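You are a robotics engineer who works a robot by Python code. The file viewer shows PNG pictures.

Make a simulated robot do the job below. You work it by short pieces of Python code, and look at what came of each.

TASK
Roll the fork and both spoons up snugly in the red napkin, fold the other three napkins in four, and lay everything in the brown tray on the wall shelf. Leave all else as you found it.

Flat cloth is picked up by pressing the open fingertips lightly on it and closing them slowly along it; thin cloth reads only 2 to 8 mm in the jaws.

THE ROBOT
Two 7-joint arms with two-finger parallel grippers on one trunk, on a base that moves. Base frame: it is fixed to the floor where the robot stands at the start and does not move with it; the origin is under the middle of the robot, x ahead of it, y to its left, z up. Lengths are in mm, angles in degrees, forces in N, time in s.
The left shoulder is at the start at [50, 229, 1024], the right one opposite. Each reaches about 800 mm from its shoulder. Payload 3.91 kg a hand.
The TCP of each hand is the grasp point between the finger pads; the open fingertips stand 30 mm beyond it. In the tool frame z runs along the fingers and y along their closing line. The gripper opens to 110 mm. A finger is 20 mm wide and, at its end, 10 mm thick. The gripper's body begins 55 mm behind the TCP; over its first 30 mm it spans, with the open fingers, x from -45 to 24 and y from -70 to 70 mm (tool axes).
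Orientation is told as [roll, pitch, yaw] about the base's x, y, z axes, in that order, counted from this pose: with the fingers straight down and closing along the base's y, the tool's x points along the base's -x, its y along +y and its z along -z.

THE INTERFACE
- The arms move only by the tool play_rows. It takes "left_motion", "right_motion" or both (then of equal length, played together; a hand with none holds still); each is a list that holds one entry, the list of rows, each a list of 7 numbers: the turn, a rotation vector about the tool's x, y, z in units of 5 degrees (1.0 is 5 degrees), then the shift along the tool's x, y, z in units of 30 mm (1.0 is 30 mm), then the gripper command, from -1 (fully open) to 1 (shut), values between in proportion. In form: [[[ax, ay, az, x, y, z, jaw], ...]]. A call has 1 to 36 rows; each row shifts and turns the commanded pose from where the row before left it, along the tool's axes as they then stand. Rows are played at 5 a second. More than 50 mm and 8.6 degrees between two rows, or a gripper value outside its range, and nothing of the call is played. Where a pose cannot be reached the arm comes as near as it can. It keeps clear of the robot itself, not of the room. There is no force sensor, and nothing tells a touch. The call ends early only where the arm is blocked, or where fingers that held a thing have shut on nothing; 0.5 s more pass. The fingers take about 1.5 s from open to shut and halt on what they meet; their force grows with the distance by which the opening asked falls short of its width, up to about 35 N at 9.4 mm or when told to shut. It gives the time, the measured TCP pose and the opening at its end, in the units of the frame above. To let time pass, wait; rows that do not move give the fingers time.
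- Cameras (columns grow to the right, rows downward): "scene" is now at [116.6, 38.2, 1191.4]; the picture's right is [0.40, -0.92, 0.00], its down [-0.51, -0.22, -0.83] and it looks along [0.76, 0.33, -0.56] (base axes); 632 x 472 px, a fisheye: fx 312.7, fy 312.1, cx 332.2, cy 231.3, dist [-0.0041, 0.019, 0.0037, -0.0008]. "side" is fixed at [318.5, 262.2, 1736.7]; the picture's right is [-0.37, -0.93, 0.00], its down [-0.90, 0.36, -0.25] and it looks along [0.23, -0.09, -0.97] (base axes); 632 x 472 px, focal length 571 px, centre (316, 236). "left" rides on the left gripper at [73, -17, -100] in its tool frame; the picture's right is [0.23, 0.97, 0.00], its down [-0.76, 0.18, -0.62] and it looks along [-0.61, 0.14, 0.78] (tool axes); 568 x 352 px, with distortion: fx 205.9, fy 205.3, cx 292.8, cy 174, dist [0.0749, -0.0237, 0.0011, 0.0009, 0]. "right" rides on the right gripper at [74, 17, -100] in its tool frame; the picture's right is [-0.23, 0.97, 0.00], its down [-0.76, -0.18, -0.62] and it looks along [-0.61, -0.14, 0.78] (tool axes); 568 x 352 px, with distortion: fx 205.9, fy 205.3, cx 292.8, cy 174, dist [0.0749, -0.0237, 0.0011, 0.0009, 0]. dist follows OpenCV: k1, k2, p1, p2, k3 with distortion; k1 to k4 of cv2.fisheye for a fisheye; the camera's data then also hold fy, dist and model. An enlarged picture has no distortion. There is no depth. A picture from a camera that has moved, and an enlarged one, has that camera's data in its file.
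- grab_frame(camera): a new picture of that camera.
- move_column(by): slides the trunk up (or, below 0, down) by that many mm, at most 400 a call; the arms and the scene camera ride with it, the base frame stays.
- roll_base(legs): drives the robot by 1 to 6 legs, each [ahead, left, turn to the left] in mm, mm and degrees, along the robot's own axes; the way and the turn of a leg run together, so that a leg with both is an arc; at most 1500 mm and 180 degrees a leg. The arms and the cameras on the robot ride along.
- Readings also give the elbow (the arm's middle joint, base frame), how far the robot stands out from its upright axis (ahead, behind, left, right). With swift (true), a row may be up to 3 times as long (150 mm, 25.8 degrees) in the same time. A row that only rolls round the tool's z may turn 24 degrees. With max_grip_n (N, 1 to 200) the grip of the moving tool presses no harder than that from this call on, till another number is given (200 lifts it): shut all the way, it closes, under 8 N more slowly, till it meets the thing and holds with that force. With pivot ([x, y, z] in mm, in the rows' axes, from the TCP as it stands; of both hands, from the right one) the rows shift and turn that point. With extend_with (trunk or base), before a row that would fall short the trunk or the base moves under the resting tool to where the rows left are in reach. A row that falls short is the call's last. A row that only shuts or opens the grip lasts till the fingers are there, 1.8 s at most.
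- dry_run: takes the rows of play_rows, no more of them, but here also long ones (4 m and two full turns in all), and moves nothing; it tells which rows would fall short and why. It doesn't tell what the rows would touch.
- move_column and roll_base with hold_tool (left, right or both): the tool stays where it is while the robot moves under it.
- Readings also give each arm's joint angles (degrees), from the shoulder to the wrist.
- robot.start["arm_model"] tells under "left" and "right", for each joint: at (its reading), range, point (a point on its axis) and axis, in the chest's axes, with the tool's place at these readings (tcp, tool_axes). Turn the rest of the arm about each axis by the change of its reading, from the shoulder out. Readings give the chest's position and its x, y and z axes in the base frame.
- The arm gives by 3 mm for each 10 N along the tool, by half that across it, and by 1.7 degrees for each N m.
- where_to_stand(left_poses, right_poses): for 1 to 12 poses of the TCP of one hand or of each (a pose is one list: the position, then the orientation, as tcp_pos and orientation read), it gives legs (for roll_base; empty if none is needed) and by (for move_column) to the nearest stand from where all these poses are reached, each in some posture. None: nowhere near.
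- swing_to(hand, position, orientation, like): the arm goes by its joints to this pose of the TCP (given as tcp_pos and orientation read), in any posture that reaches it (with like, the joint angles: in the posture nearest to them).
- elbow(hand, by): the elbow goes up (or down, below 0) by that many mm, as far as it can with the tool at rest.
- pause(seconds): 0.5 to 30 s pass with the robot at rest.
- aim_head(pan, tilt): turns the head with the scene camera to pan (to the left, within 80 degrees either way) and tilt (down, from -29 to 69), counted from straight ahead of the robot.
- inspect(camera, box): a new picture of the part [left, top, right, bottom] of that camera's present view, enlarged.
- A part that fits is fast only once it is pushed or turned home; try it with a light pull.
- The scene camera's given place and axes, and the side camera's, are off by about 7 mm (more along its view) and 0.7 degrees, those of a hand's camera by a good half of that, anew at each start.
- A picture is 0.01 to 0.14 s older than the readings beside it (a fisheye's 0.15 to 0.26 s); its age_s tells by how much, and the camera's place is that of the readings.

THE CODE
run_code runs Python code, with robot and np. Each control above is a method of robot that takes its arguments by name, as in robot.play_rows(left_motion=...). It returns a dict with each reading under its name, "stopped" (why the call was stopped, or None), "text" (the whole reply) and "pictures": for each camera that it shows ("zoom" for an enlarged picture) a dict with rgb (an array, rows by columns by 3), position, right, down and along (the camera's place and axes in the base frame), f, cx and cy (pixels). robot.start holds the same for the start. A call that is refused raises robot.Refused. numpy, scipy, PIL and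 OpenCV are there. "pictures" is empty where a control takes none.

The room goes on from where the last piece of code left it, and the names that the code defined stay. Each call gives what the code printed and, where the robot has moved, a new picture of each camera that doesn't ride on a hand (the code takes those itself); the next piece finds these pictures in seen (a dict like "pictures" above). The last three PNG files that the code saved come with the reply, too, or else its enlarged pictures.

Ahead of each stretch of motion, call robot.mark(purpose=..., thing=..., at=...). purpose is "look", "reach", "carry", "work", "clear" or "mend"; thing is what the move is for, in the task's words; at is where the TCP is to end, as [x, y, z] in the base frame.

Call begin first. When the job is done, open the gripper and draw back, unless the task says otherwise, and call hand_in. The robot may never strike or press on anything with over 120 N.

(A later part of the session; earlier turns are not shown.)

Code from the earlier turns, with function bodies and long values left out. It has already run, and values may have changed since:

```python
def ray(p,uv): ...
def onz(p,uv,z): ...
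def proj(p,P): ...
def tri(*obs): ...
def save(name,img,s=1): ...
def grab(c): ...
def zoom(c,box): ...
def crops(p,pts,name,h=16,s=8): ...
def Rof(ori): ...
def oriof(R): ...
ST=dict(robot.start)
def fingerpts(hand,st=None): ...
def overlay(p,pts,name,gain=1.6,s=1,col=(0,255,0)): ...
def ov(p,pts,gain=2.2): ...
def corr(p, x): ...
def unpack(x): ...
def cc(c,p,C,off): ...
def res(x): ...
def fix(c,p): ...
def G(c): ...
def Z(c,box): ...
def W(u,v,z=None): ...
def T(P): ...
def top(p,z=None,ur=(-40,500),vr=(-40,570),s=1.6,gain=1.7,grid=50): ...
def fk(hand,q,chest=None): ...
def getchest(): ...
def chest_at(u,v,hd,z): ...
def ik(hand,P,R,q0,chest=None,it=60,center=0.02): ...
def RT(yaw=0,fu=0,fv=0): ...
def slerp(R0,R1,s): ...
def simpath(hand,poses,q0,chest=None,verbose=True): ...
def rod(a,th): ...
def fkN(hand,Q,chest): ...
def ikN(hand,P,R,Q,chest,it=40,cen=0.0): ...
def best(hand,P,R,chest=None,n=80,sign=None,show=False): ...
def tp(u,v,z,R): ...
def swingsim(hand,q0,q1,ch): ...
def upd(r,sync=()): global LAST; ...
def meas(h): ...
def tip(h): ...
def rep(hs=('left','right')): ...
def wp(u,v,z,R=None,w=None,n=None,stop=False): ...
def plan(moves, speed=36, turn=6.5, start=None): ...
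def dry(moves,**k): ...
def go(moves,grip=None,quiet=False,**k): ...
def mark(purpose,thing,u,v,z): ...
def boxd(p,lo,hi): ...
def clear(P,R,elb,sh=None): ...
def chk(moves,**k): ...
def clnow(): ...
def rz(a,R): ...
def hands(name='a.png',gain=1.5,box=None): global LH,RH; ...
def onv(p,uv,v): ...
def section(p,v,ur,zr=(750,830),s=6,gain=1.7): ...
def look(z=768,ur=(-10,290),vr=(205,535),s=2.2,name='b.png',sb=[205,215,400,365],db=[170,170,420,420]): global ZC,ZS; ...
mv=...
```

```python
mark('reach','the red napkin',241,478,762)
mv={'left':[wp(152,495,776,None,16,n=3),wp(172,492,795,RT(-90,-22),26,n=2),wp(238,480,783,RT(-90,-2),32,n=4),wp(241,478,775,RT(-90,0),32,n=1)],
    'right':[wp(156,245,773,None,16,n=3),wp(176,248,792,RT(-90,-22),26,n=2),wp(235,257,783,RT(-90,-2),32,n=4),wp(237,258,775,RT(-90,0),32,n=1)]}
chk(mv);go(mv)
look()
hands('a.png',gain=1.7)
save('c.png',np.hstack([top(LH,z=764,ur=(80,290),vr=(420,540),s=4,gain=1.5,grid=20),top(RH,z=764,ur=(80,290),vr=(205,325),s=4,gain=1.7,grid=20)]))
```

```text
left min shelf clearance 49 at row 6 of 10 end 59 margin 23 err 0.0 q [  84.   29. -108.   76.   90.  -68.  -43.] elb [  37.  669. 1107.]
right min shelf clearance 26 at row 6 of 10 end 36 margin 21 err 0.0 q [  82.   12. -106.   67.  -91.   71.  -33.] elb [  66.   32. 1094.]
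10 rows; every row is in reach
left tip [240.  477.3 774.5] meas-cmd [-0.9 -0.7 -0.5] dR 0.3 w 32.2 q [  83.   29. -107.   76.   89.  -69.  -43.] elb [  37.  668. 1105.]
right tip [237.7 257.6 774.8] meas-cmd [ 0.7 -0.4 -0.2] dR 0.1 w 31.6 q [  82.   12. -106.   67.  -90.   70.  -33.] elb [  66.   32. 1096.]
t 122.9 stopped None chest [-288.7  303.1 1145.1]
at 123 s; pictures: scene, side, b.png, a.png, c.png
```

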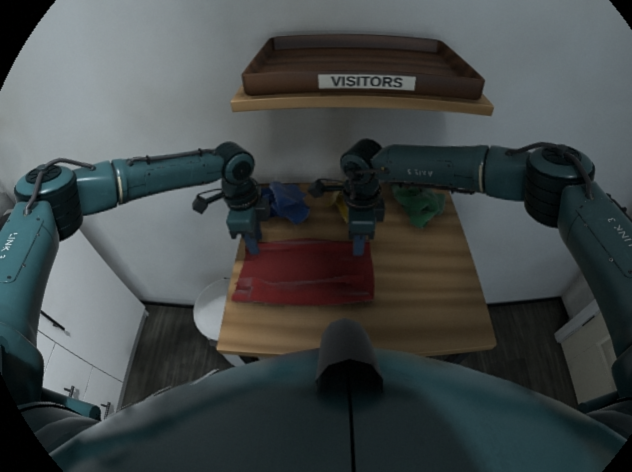

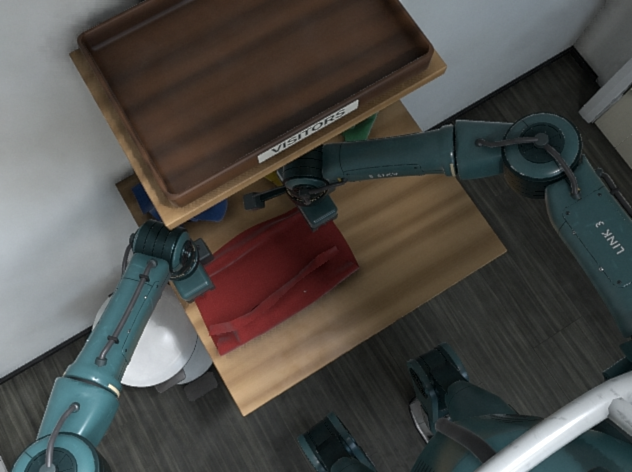

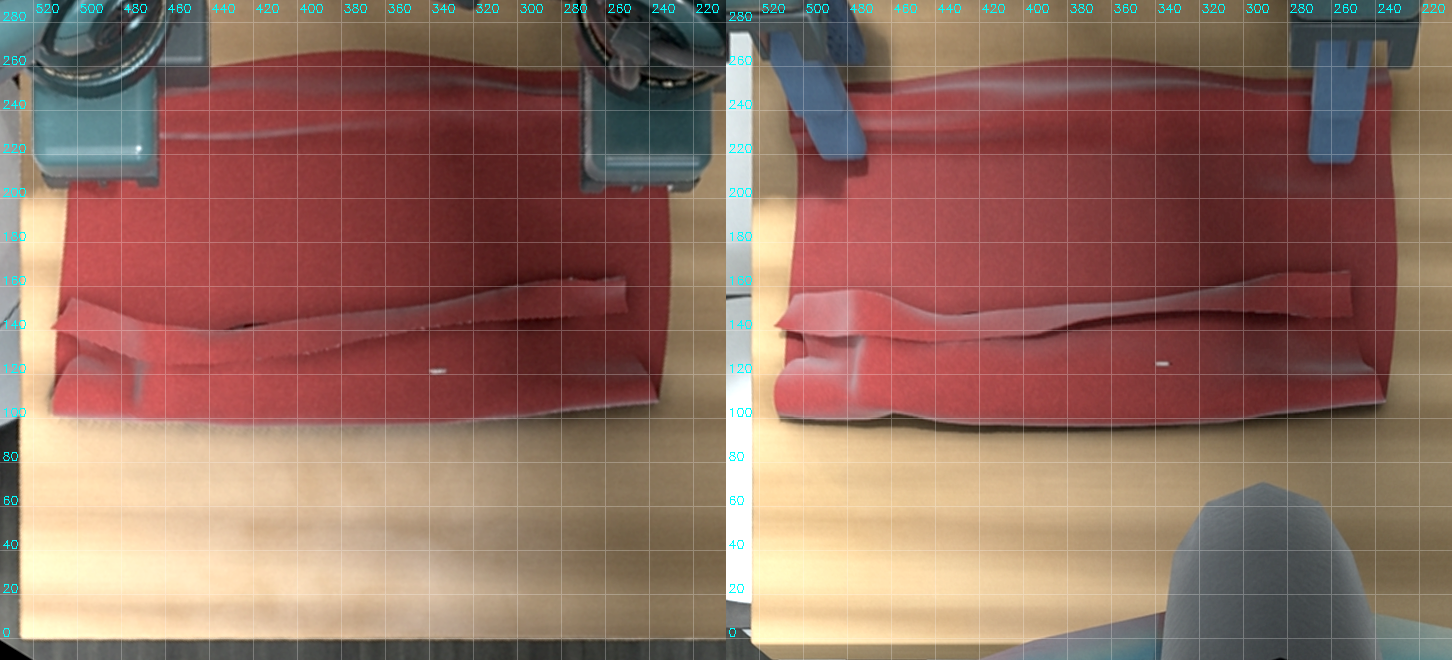

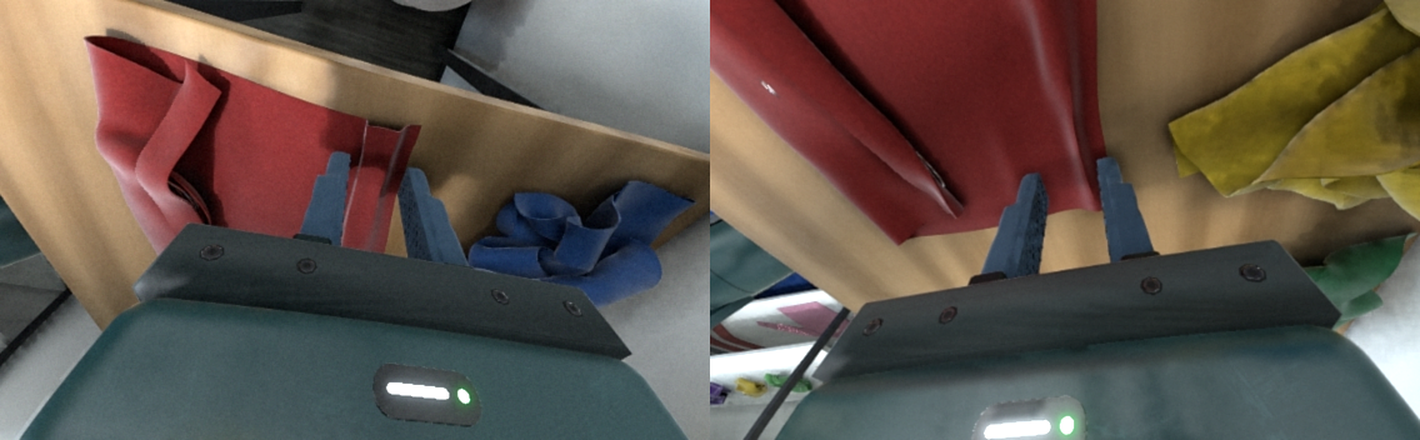

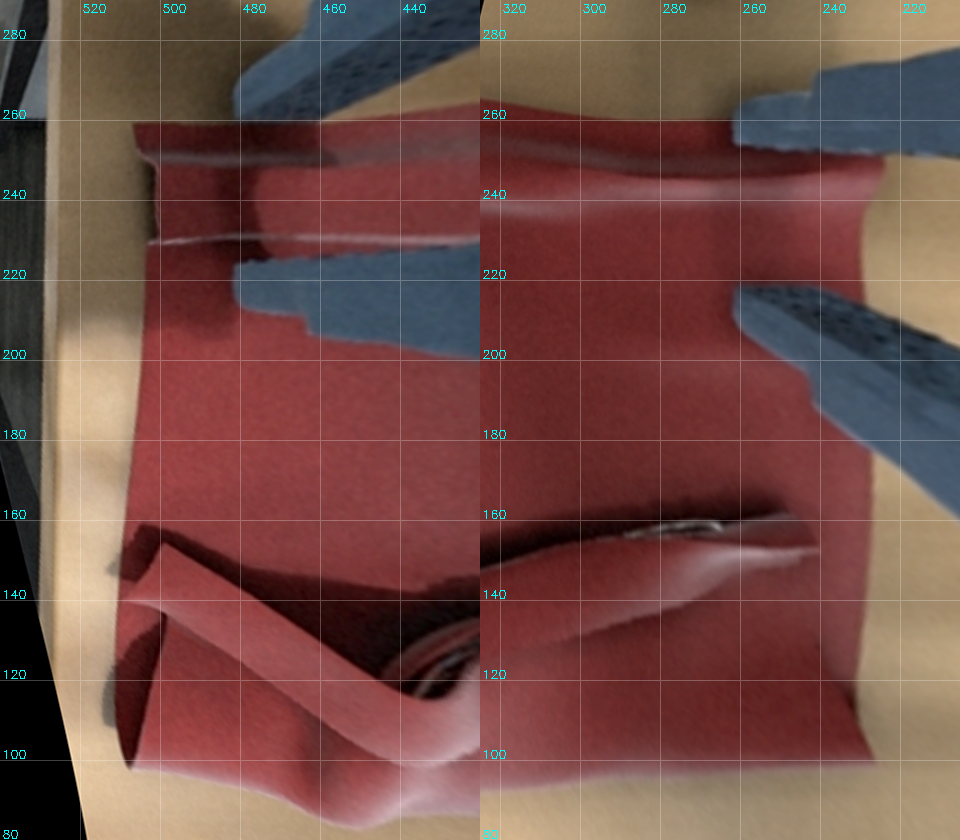

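```python
mark('work','the red napkin',245,478,761)
go({'left':[wp(250,478,760.5,None,25,n=3),wp(247,478,760.6,None,13,n=3),wp(244,478,761,None,0,n=3)],
    'right':[wp(246,258,762.2,None,30,n=3),wp(243,258,762.3,None,14,n=3),wp(240,258,762.7,None,0,n=3)]},grip=20)
hands('a.png',box=[200,80,390,200],gain=1.7)
assert min(ST['left_gripper_width'],ST['right_gripper_width'])>1
mark('work','the red napkin',130,478,862)
mv={'left':[wp(238,478,795,RT(-90,10),n=2),wp(200,478,842,RT(-90,20),n=3),wp(135,478,864,RT(-90,20),n=3)],
    'right':[wp(232,258,790,RT(-90,10),n=2),wp(202,258,828,RT(-90,20),n=3),wp(150,258,843,RT(-90,20),n=3)]}
chk(mv);go(mv)
look()
hands('c.png',gain=1.7)
```

```text
left tip [243.1 477.6 762.1] meas-cmd [-0.9 -0.4  1.1] dR 0.2 w 1.7 q [  82.   28. -108.   73.   90.  -67.  -44.] elb [  38.  663. 1101.]
right tip [240.9 257.9 763.8] meas-cmd [ 0.7 -0.2  1.1] dR 0.4 w 2.0 q [  80.   11. -107.   65.  -91.   69.  -34.] elb [  65.   37. 1090.]
t 126.2 stopped None chest [-289.   303.  1146.3]
left min shelf clearance 39 at row 2 of 8 end 108 margin 18 err 0.0 q [  95.   49. -112.  126.   61.  -70.   -6.] elb [ -22.  754. 1159.]
right min shelf clearance 40 at row 0 of 8 end 97 margin 32 err 0.0 q [  93.   22. -112.  112. -116.   71.    8.] elb [  57.  -23. 1155.]
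8 rows; every row is in reach
left tip [133.6 477.9 864.1] meas-cmd [-1.3 -0.1  0.1] dR 0.4 w 1.7 q [  96.   49. -112.  126.   62.  -70.   -6.] elb [ -22.  754. 1160.]
right tip [150.8 257.5 842.1] meas-cmd [ 0.9 -0.5 -0.9] dR 0.3 w 2.0 q [  94.   22. -112.  112. -116.   71.    8.] elb [  57.  -23. 1156.]
t 128.3 stopped None chest [-288.8  303.  1145. ]
at 129 s; pictures: scene, side, a.png, b.png, c.png
```

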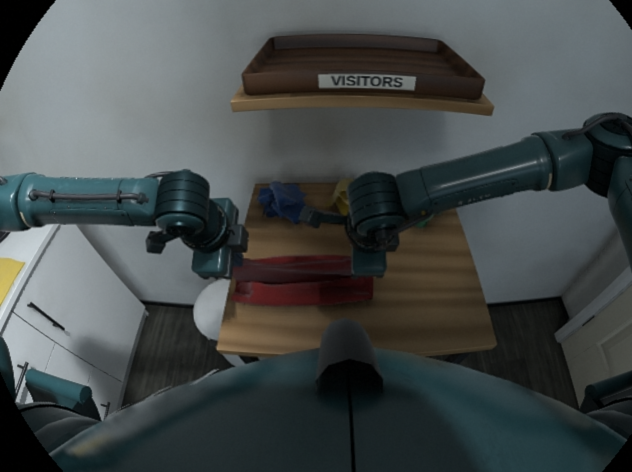

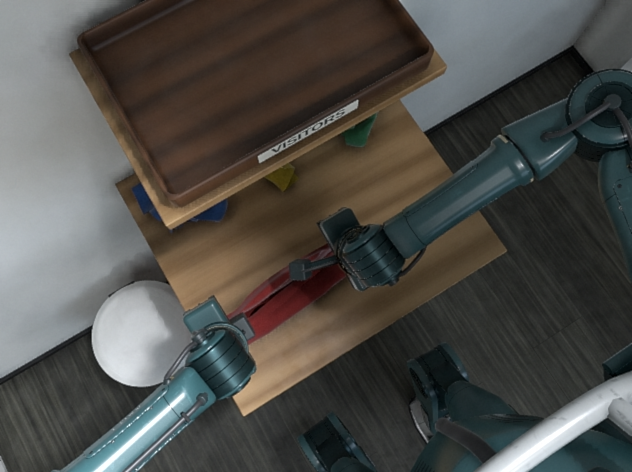

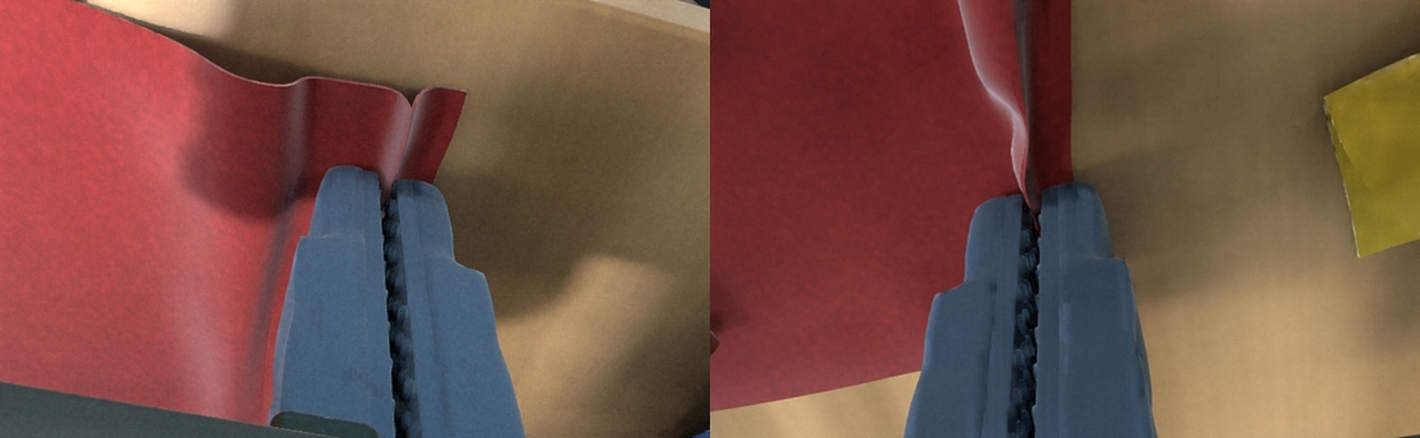

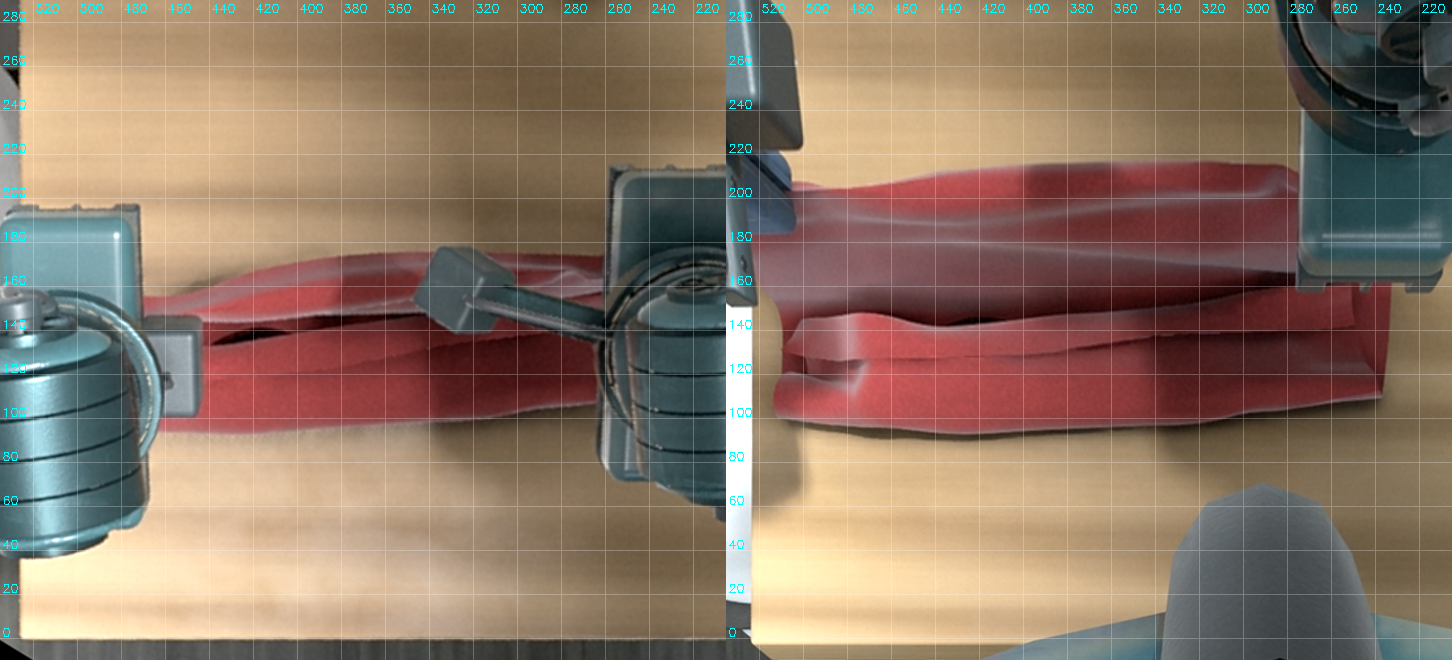

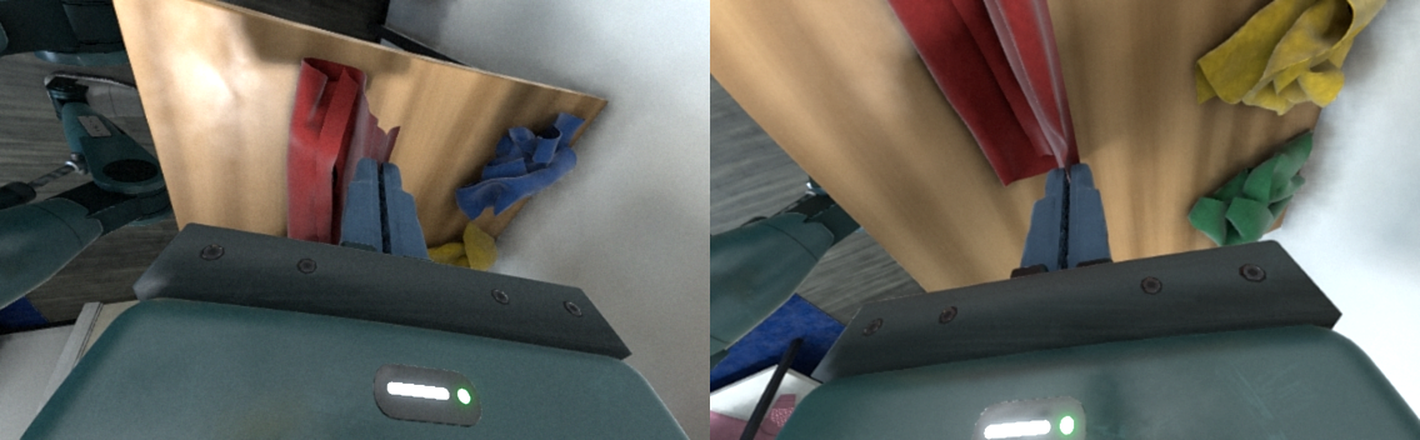

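```python
mark('work','the red napkin',58,478,770)
mv={'left':[wp(108,478,861,RT(-90,19),n=2),wp(76,478,839,RT(-90,16),n=3),wp(56,478,805,RT(-90,13),n=3),wp(55,478,776,RT(-90,12),n=3)],
    'right':[wp(128,258,848,RT(-90,19),n=2),wp(100,258,830,RT(-90,16),n=3),wp(81,258,800,RT(-90,13),n=3),wp(77,258,774,RT(-90,12),n=3)]}
go(mv)
look(ur=(0,200),s=2.2,z=775)
hands('a.png',box=[200,20,480,200],gain=1.7)
```

```text
left tip [ 53.7 478.  775.8] meas-cmd [-1.1  0.1 -0.1] dR 0.3 w 1.7 q [  84.   48. -119.  129.   52.  -68.    2.] elb [ -21.  751. 1113.]
right tip [ 77.  257.9 773.3] meas-cmd [ 0.1  0.  -0.6] dR 0.2 w 2.0 q [  85.   20. -116.  115. -120.   70.   14.] elb [  58.  -16. 1110.]
t 131.1 stopped None chest [-288.7  303.  1145.1]
at 131 s; pictures: scene, side, b.png, a.png
```

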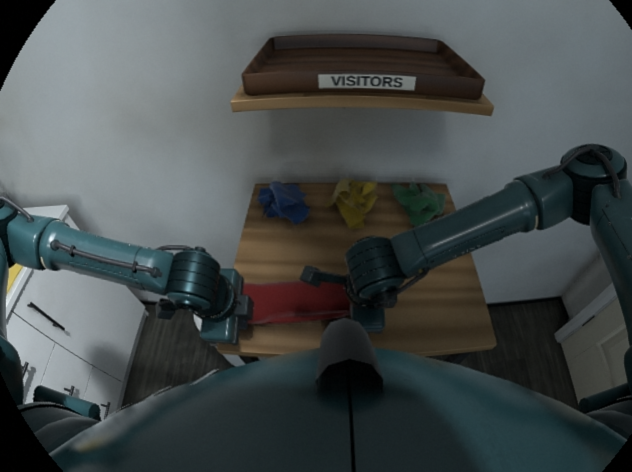

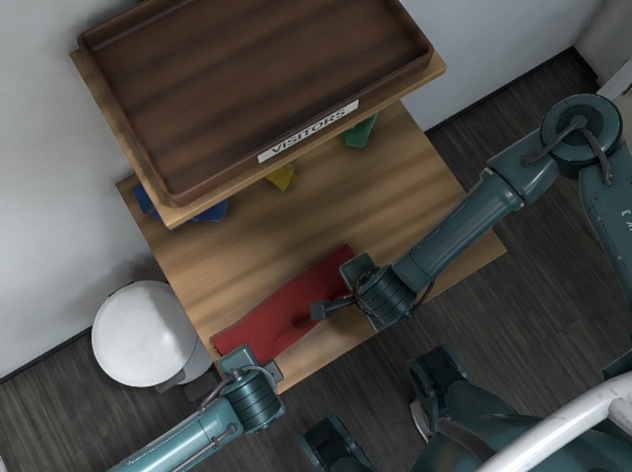

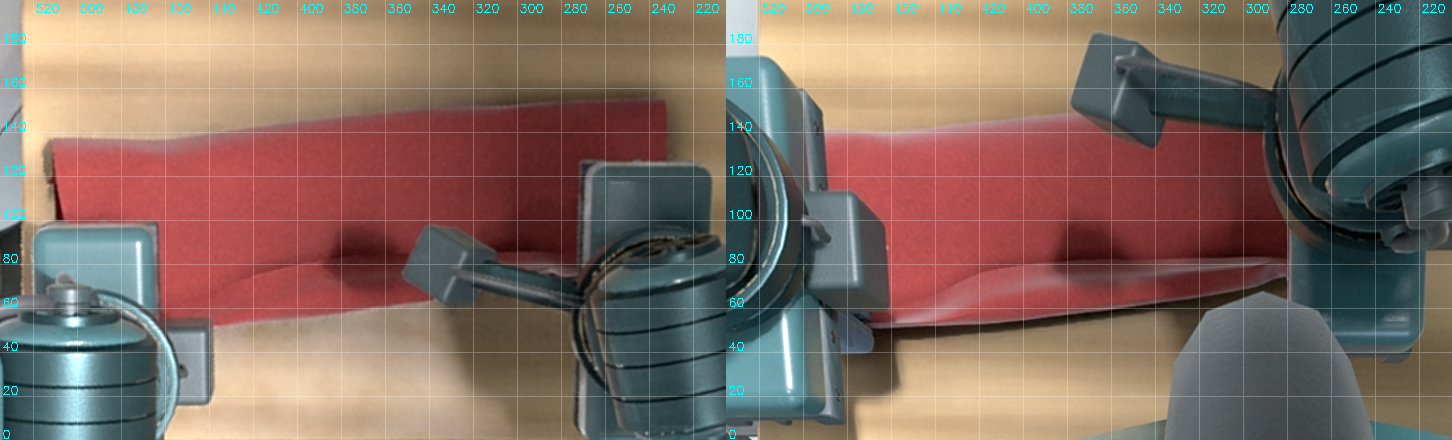

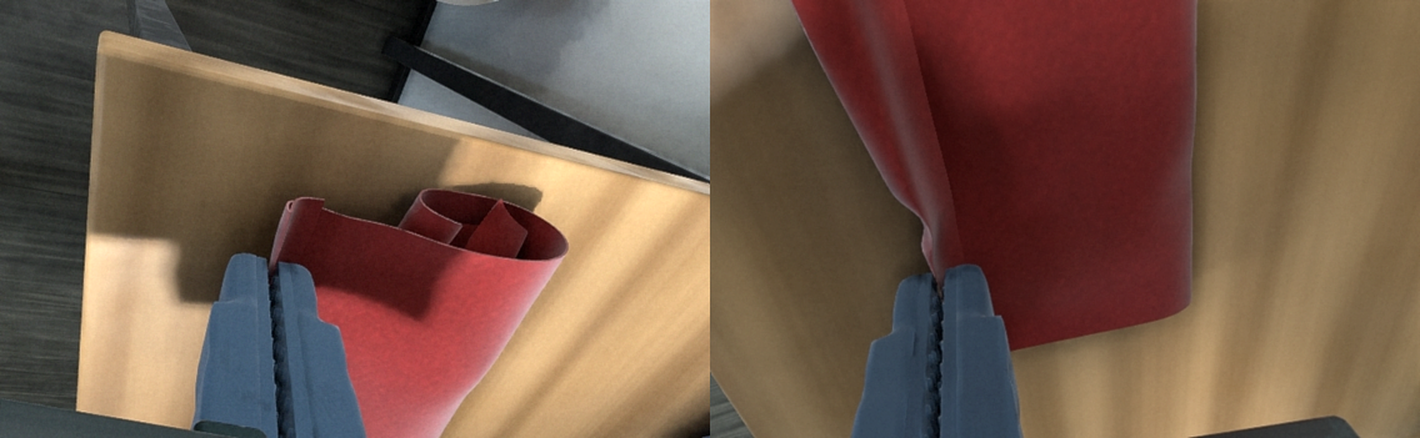

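```python
for zc_ in(1145,1200,1283):
    ch=chest_at(-288.7,303,10.2,zc_);print('trunk',zc_)
    for a in [(260,280,1127,RT(-94,0)),(260,280,1127,RT(-94,15)),(310,280,1170,RT(-94,40)),(150,300,1215,RT(-94,25)),(400,340,1127,RT(-90,25)),(400,340,1127,RT(0,35)),(124,385,767,RT(-94,0))]:
        print(a[:3],end=' ');q,m=best('left',*tp(*a),ch,sign=-1,show=True)
        if q is None: print('none')
    for a in [(260,280,1127,RT(-94,0)),(400,180,1127,RT(-180,30)),(400,100,775,RT(-180,35)),(310,260,763,RT(-180,20))]:
        print(a[:3],end=' ');q,m=best('right',*tp(*a),ch,sign=1,show=True)
        if q is None: print('none')
```

```text
trunk 1145
(260, 280, 1127) left [ 117.   -9. -107.   34.  122. -101.  -52.] margin 14 elbow [  32.  464. 1279.]
(260, 280, 1127) left [118.   2. -98.  61. 106. -90. -36.] margin 25 elbow [  35.  524. 1291.]
(310, 280, 1170) left [115.   6. -90.  72.  76. -84. -28.] margin 29 elbow [  41.  545. 1277.]
(150, 300, 1215) left [138.  13. -98.  89. 113. -88. -20.] margin 27 elbow [ -34.  583. 1373.]
(400, 340, 1127) left [108.  -8. -89.  21.  86. -84. -61.] margin 15 elbow [  49.  469. 1240.]
(400, 340, 1127) left [110.   4. -95.  49.  82. -75.  46.] margin 27 elbow [  53.  536. 1248.]
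(124, 385, 767) left [ 71.  28. -96. 100.  71. -79. -20.] margin 36 elbow [  27.  662. 1053.]
(260, 280, 1127) right [ 121.    1. -112.   47.  -53.   97.  -43.] margin 18 elbow [  31.   91. 1299.]
(400, 180, 1127) right [ 113.   15. -100.   52.  -88.   76.   38.] margin 38 elbow [  45.   16. 1259.]
(400, 100, 775) right [  77.   27. -105.   61. -121.   41.   55.] margin 42 elbow [  40.  -46. 1075.]
(310, 260, 763) right [  69.   12.  -89.   64. -125.   68.   60.] margin 35 elbow [  49.   32. 1035.]
trunk 1200
(260, 280, 1127) left [ 111.   -4. -101.   45.  114.  -96.  -46.] margin 19 elbow [  49.  491. 1307.]
(260, 280, 1127) left [111.   5. -96.  68.  98. -87. -31.] margin 28 elbow [  51.  538. 1311.]
(310, 280, 1170) left [109.   8. -90.  78.  70. -83. -23.] margin 31 elbow [  53.  555. 1301.]
(150, 300, 1215) left [ 136.   14. -101.   97.  109.  -82.  -14.] margin 33 elbow [ -24.  590. 1416.]
(400, 340, 1127) left [102.  -2. -88.  36.  81. -81. -52.] margin 21 elbow [  63.  505. 1267.]
(400, 340, 1127) left [102.   7. -90.  56.  72. -75.  51.] margin 30 elbow [  64.  551. 1263.]
(124, 385, 767) left [  68.   26. -102.   94.   68.  -71.  -20.] margin 44 elbow [  26.  650. 1091.]
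(260, 280, 1127) right [ 117.    4. -111.   55.  -58.   91.  -39.] margin 24 elbow [  43.   72. 1333.]
(400, 180, 1127) right [ 109.   17. -104.   59.  -90.   70.   43.] margin 40 elbow [  49.    2. 1295.]
(400, 100, 775) right [  71.   22. -106.   51. -122.   35.   54.] margin 41 elbow [  40.  -22. 1100.]
(310, 260, 763) right [  64.    8.  -91.   56. -127.   61.   58.] margin 31 elbow [  41.   51. 1066.]
trunk 1283
(260, 280, 1127) left [100.  -1. -95.  53. 101. -92. -40.] margin 22 elbow [  66.  510. 1334.]
(260, 280, 1127) left [ 99.   6. -92.  74.  85. -86. -27.] margin 29 elbow [  67.  548. 1329.]
(310, 280, 1170) left [ 98.   9. -91.  83.  59. -81. -17.] margin 32 elbow [  67.  563. 1327.]
(150, 300, 1215) left [ 125.   15. -101.  106.   97.  -79.   -5.] margin 36 elbow [  13.  595. 1453.]
(400, 340, 1127) left [ 96.   2. -93.  44.  79. -74. -46.] margin 25 elbow [  70.  524. 1313.]
(400, 340, 1127) left [ 90.   9. -85.  60.  60. -72.  54.] margin 32 elbow [  70.  560. 1286.]
(124, 385, 767) left [ 53.  22. -93.  81.  57. -69. -28.] margin 45 elbow [  -5.  630. 1104.]
(260, 280, 1127) right [ 106.    7. -106.   62.  -70.   86.  -34.] margin 29 elbow [  62.   55. 1363.]
(400, 180, 1127) right [  99.   20. -101.   64. -101.   66.   48.] margin 43 elbow [  58.  -10. 1328.]
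(400, 100, 775) right [  55.    7.  -74.   19. -129.   27.   26.] margin 17 elbow [  19.   58. 1109.]
(310, 260, 763) right [  57.   -2.  -90.   33. -128.   49.   49.] margin 21 elbow [  20.  106. 1112.]
at 131 s; pictures: none, as the robot has not moved
```

```python
mark('clear','the red napkin',50,478,800)
go({'left':[wp(54,478,770,None,0,n=1),wp(48,478,769,None,18,n=3)],'right':[wp(76,258,770,None,0,n=1),wp(70,258,769,None,18,n=3)]},quiet=True)
mark('reach','the rolled cutlery',124,385,768)
mv={'left':[wp(48,474,800,RT(-90,10),30,n=2),wp(100,410,818,RT(-87,3),70,n=4),wp(124,385,808,RT(-86,0),72,n=2)],
    'right':[wp(66,250,800,RT(-90,12),26,n=2),wp(70,150,830,RT(-105,14),36,n=4),wp(75,90,845,RT(-115,15),40,n=2)]}
chk(mv);go(mv)
look(ur=(0,200),s=2.2,z=775)
LH=G('left');overlay(LH,fingerpts('left'),'a.png',s=2,gain=1.4)
RH=Z('right',[100,0,468,150]);save('c.png',np.clip(RH['rgb']*1.6,0,255),2)
```

```text
left min shelf clearance 65 at row 7 of 8 end 65 margin 12 err 0.0 q [  86.   27. -107.  103.   82.  -72.   -8.] elb [  43.  659. 1121.]
right min shelf clearance 123 at row 0 of 8 end 149 margin 9 err 0.0 q [  95.   60. -116.  135. -120.   70.   17.] elb [ -65. -183. 1151.]
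8 rows; every row is in reach
left tip [122.3 384.1 807.9] meas-cmd [-1.8 -1.  -0.1] dR 0.3 w 73.1 q [  87.   27. -108.  104.   82.  -72.   -8.] elb [  44.  658. 1124.]
right tip [ 75.2  89.3 844.9] meas-cmd [ 0.2 -0.7 -0.1] dR 0.1 w 40.6 q [  96.   59. -118.  135. -120.   70.   17.] elb [ -64. -182. 1154.]
t 134.5 stopped None chest [-288.8  302.9 1145.1]
at 135 s; pictures: scene, side, b.png, a.png, c.png
```

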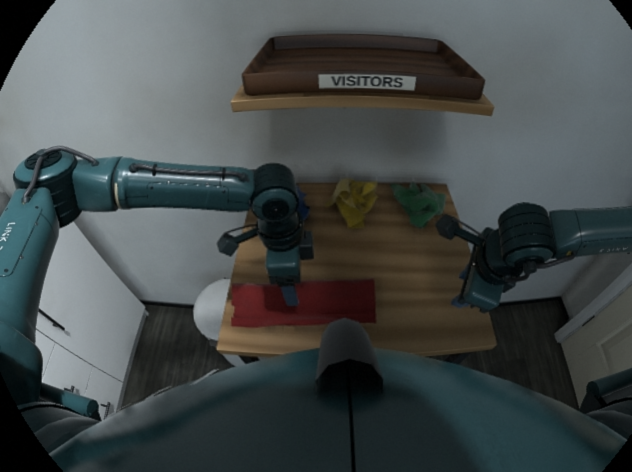

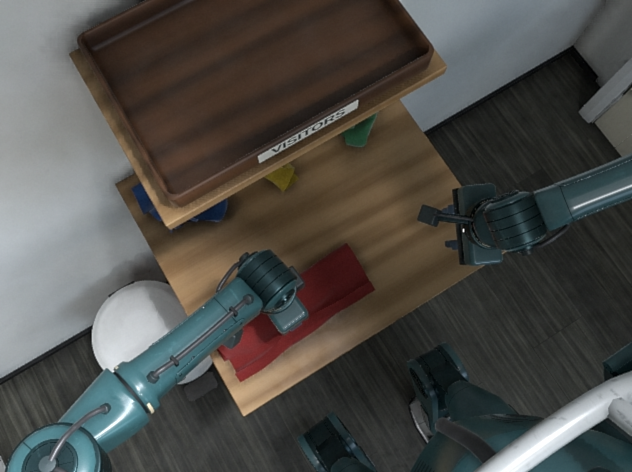

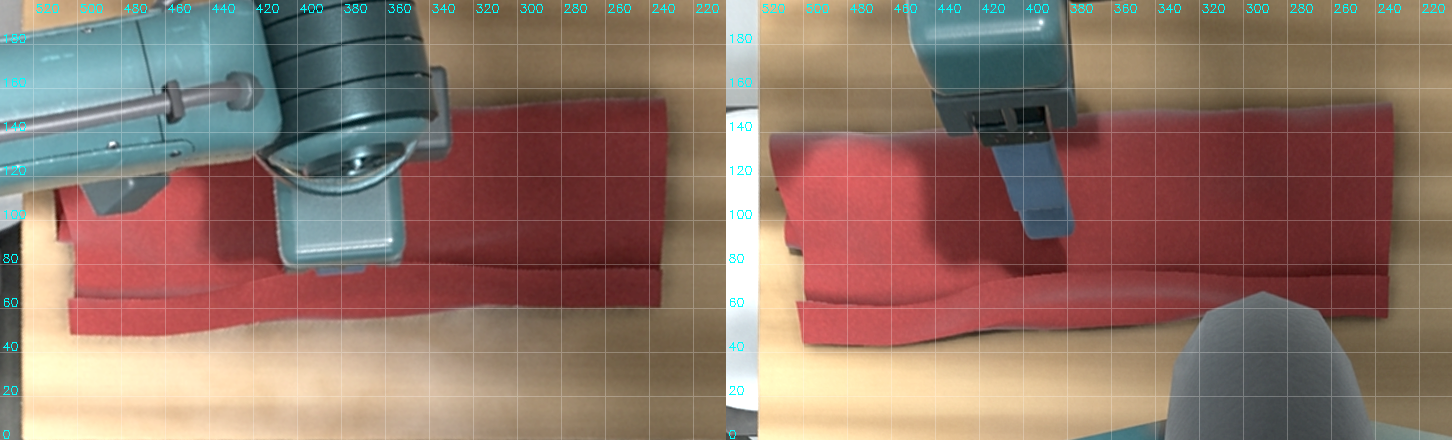

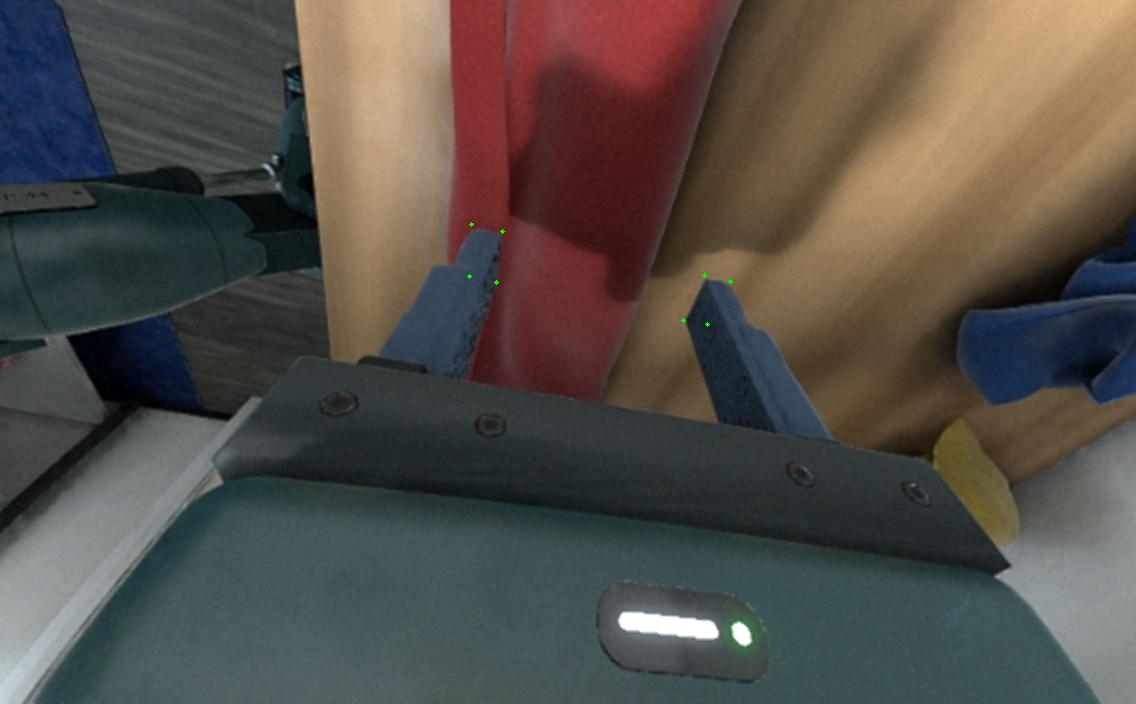

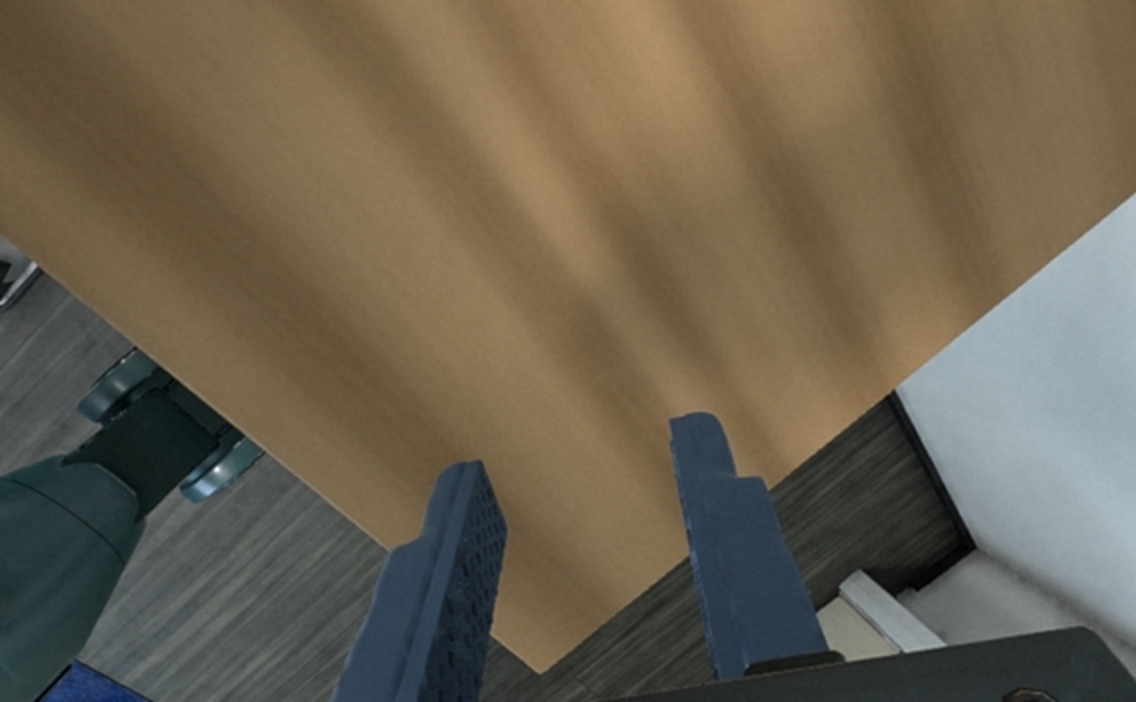

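```python
go({'left':[wp(122,385,785,None,66,n=2),wp(122,385,766.5,None,64,n=3)]},quiet=True)
go({'left':[wp(122,385,766.5,None,0,n=1)]},grip=8)
look(ur=(0,200),s=2.2,z=775)
LH=G('left');save('a.png',np.clip(LH['rgb']*1.5,0,255),2)
save('c.png',np.clip(ZC['rgb']*1.6,0,255))
```

```text
left tip [121.3 384.6 767.3] meas-cmd [-0.8 -0.4  0.8] dR 0.4 w 9.6 q [  82.   26. -110.  101.   78.  -69.   -8.] elb [  44.  653. 1100.]
t 140.2 stopped None chest [-288.9  303.  1145.2]
at 140 s; pictures: scene, side, b.png, a.png, c.png
```

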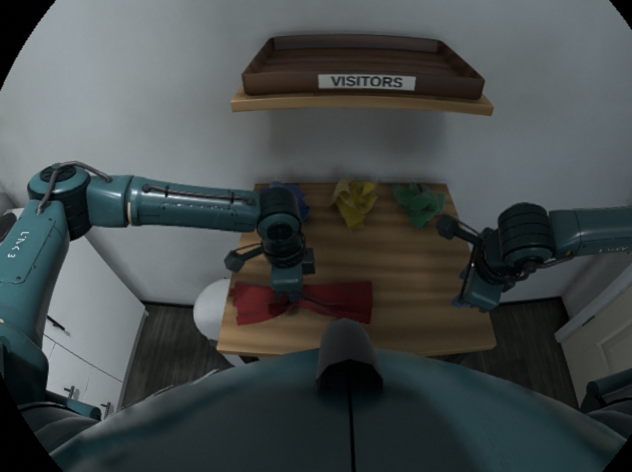

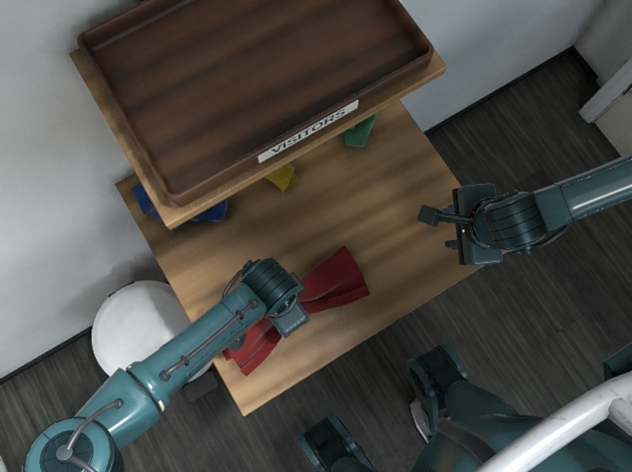

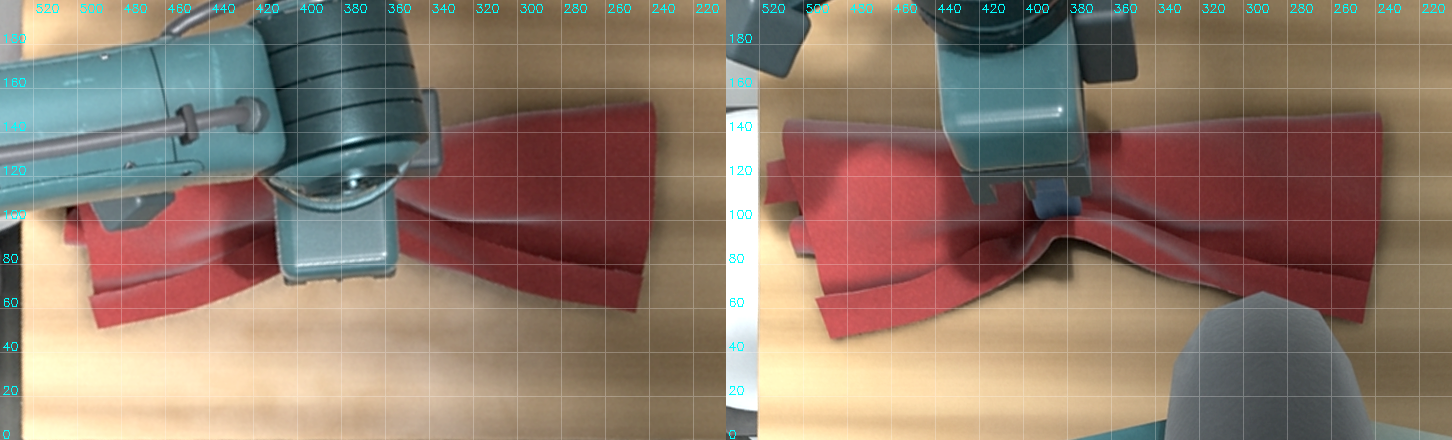

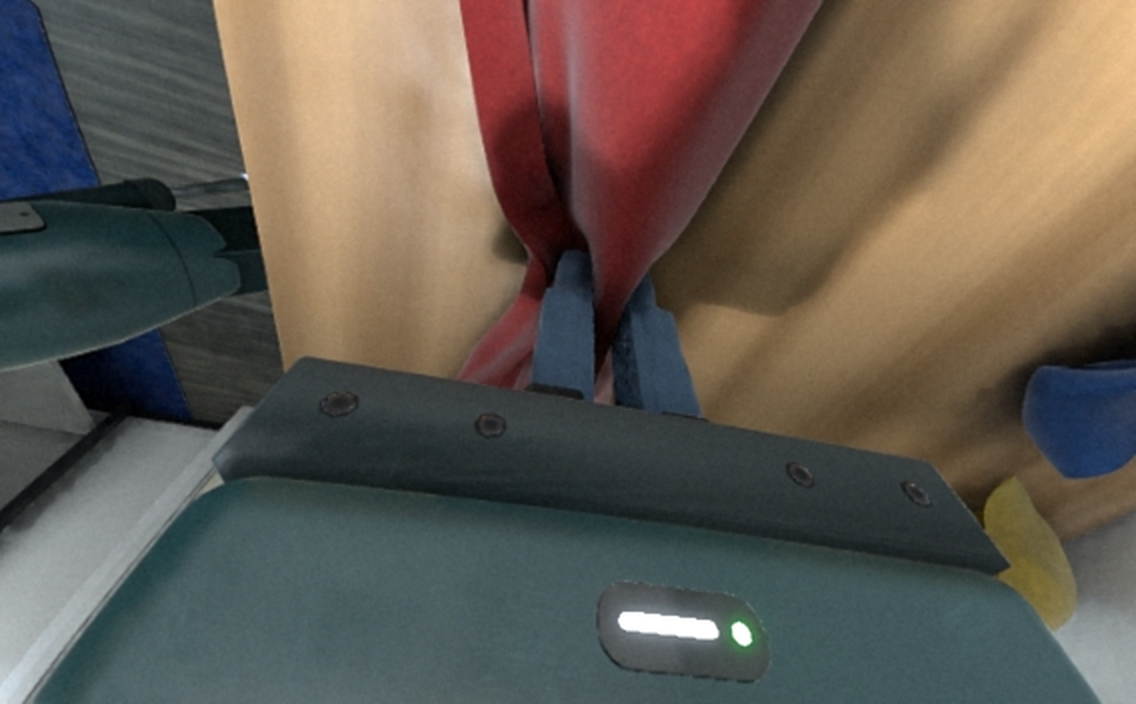

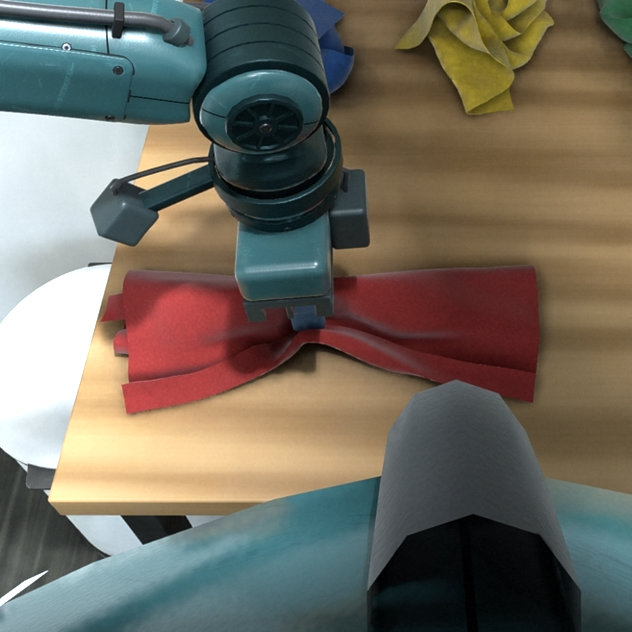

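```python
mark('carry','the rolled cutlery',125,380,825)
go({'left':[wp(122,385,790,None,n=3),wp(128,380,825,RT(-87,20),n=4)]})
look(ur=(0,200),s=2.2,z=820)
LH=G('left');save('a.png',np.clip(LH['rgb']*1.5,0,255),2)
RH=Z('right',[100,0,468,200]);save('c.png',np.clip(ZC['rgb']*1.6,0,255))
```

```text
left tip [127.  379.7 825.3] meas-cmd [-1.  -0.2  0.3] dR 0.2 w 6.7 q [  90.   28. -112.  118.   58.  -72.   12.] elb [  43.  663. 1135.]
t 142.0 stopped None chest [-288.7  303.  1144.1]
at 142 s; pictures: scene, side, b.png, a.png, c.png
```

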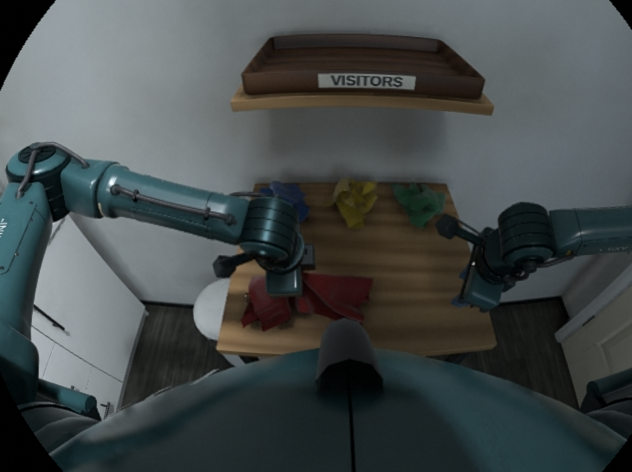

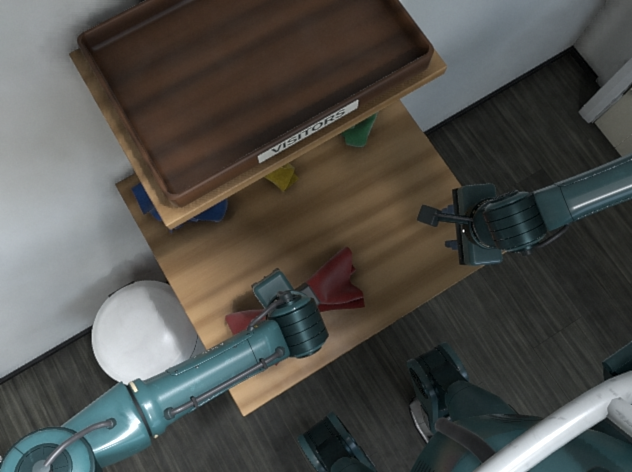

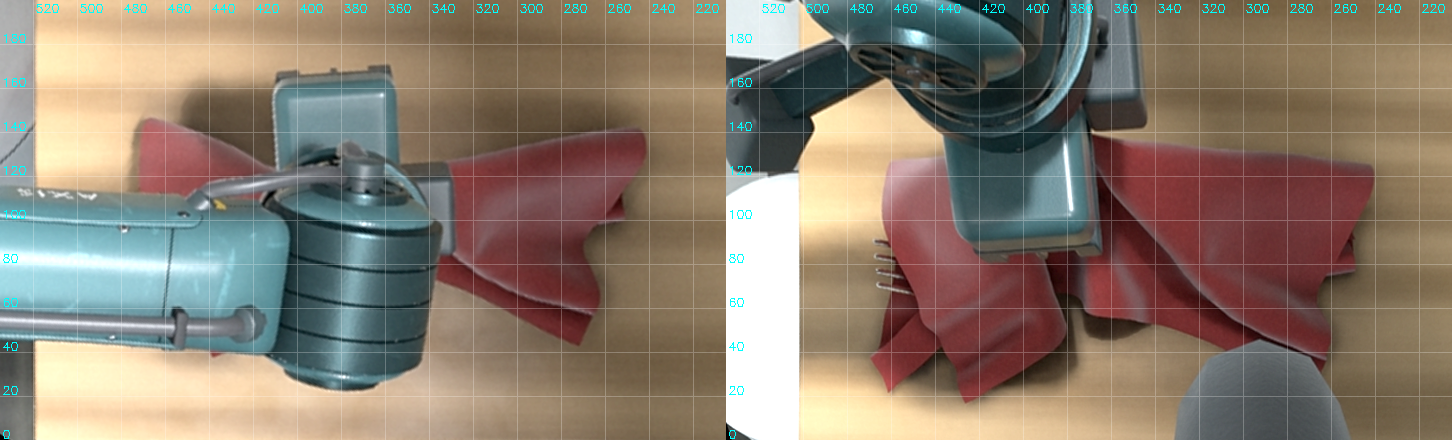

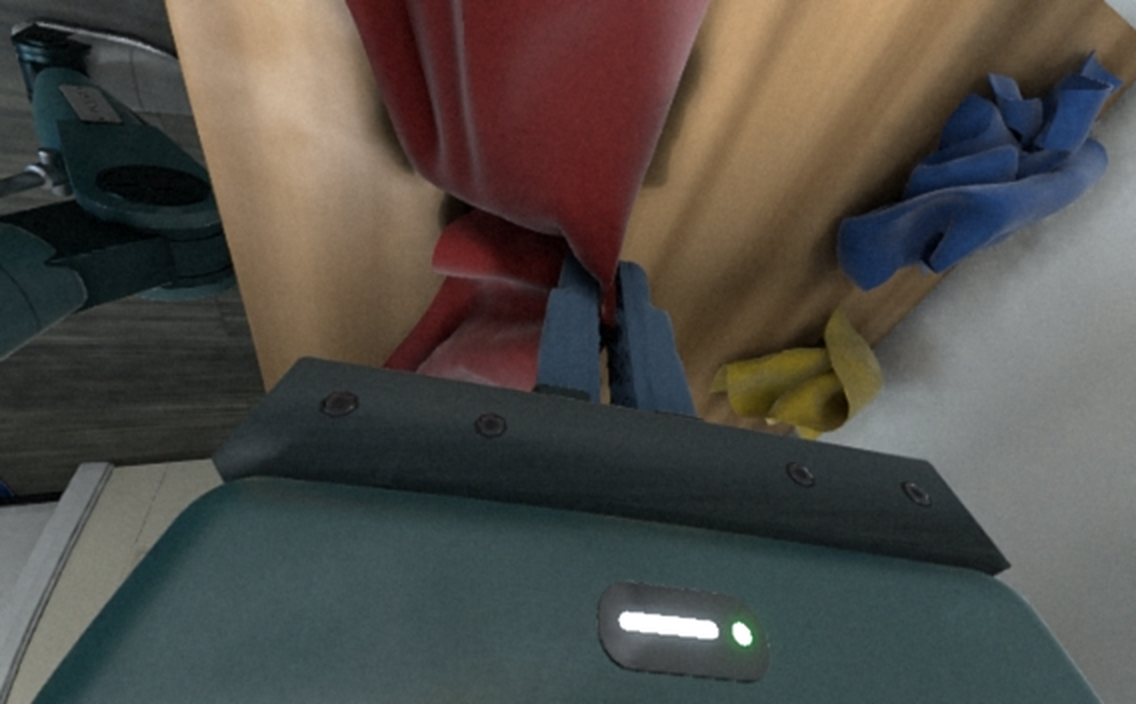

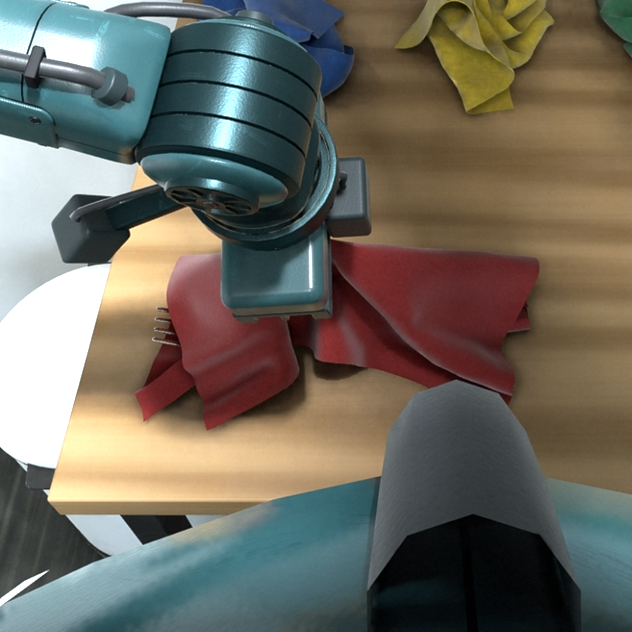

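```python
za=Z('scene',[232,270,312,340]);zb=Z('scene',[295,265,385,335])
save('a.png',np.clip(np.hstack([za['rgb'],zb['rgb']])*2,0,255))
zd=Z('side',[290,235,380,325]);ze=Z('side',[205,290,285,370])
save('b.png',np.clip(np.hstack([ze['rgb'],zd['rgb']])*1.8,0,255))
RH=G('right');save('c.png',np.clip(RH['rgb']*1.6,0,255),2)
```

```text
at 142 s; pictures: a.png, b.png, c.png
```

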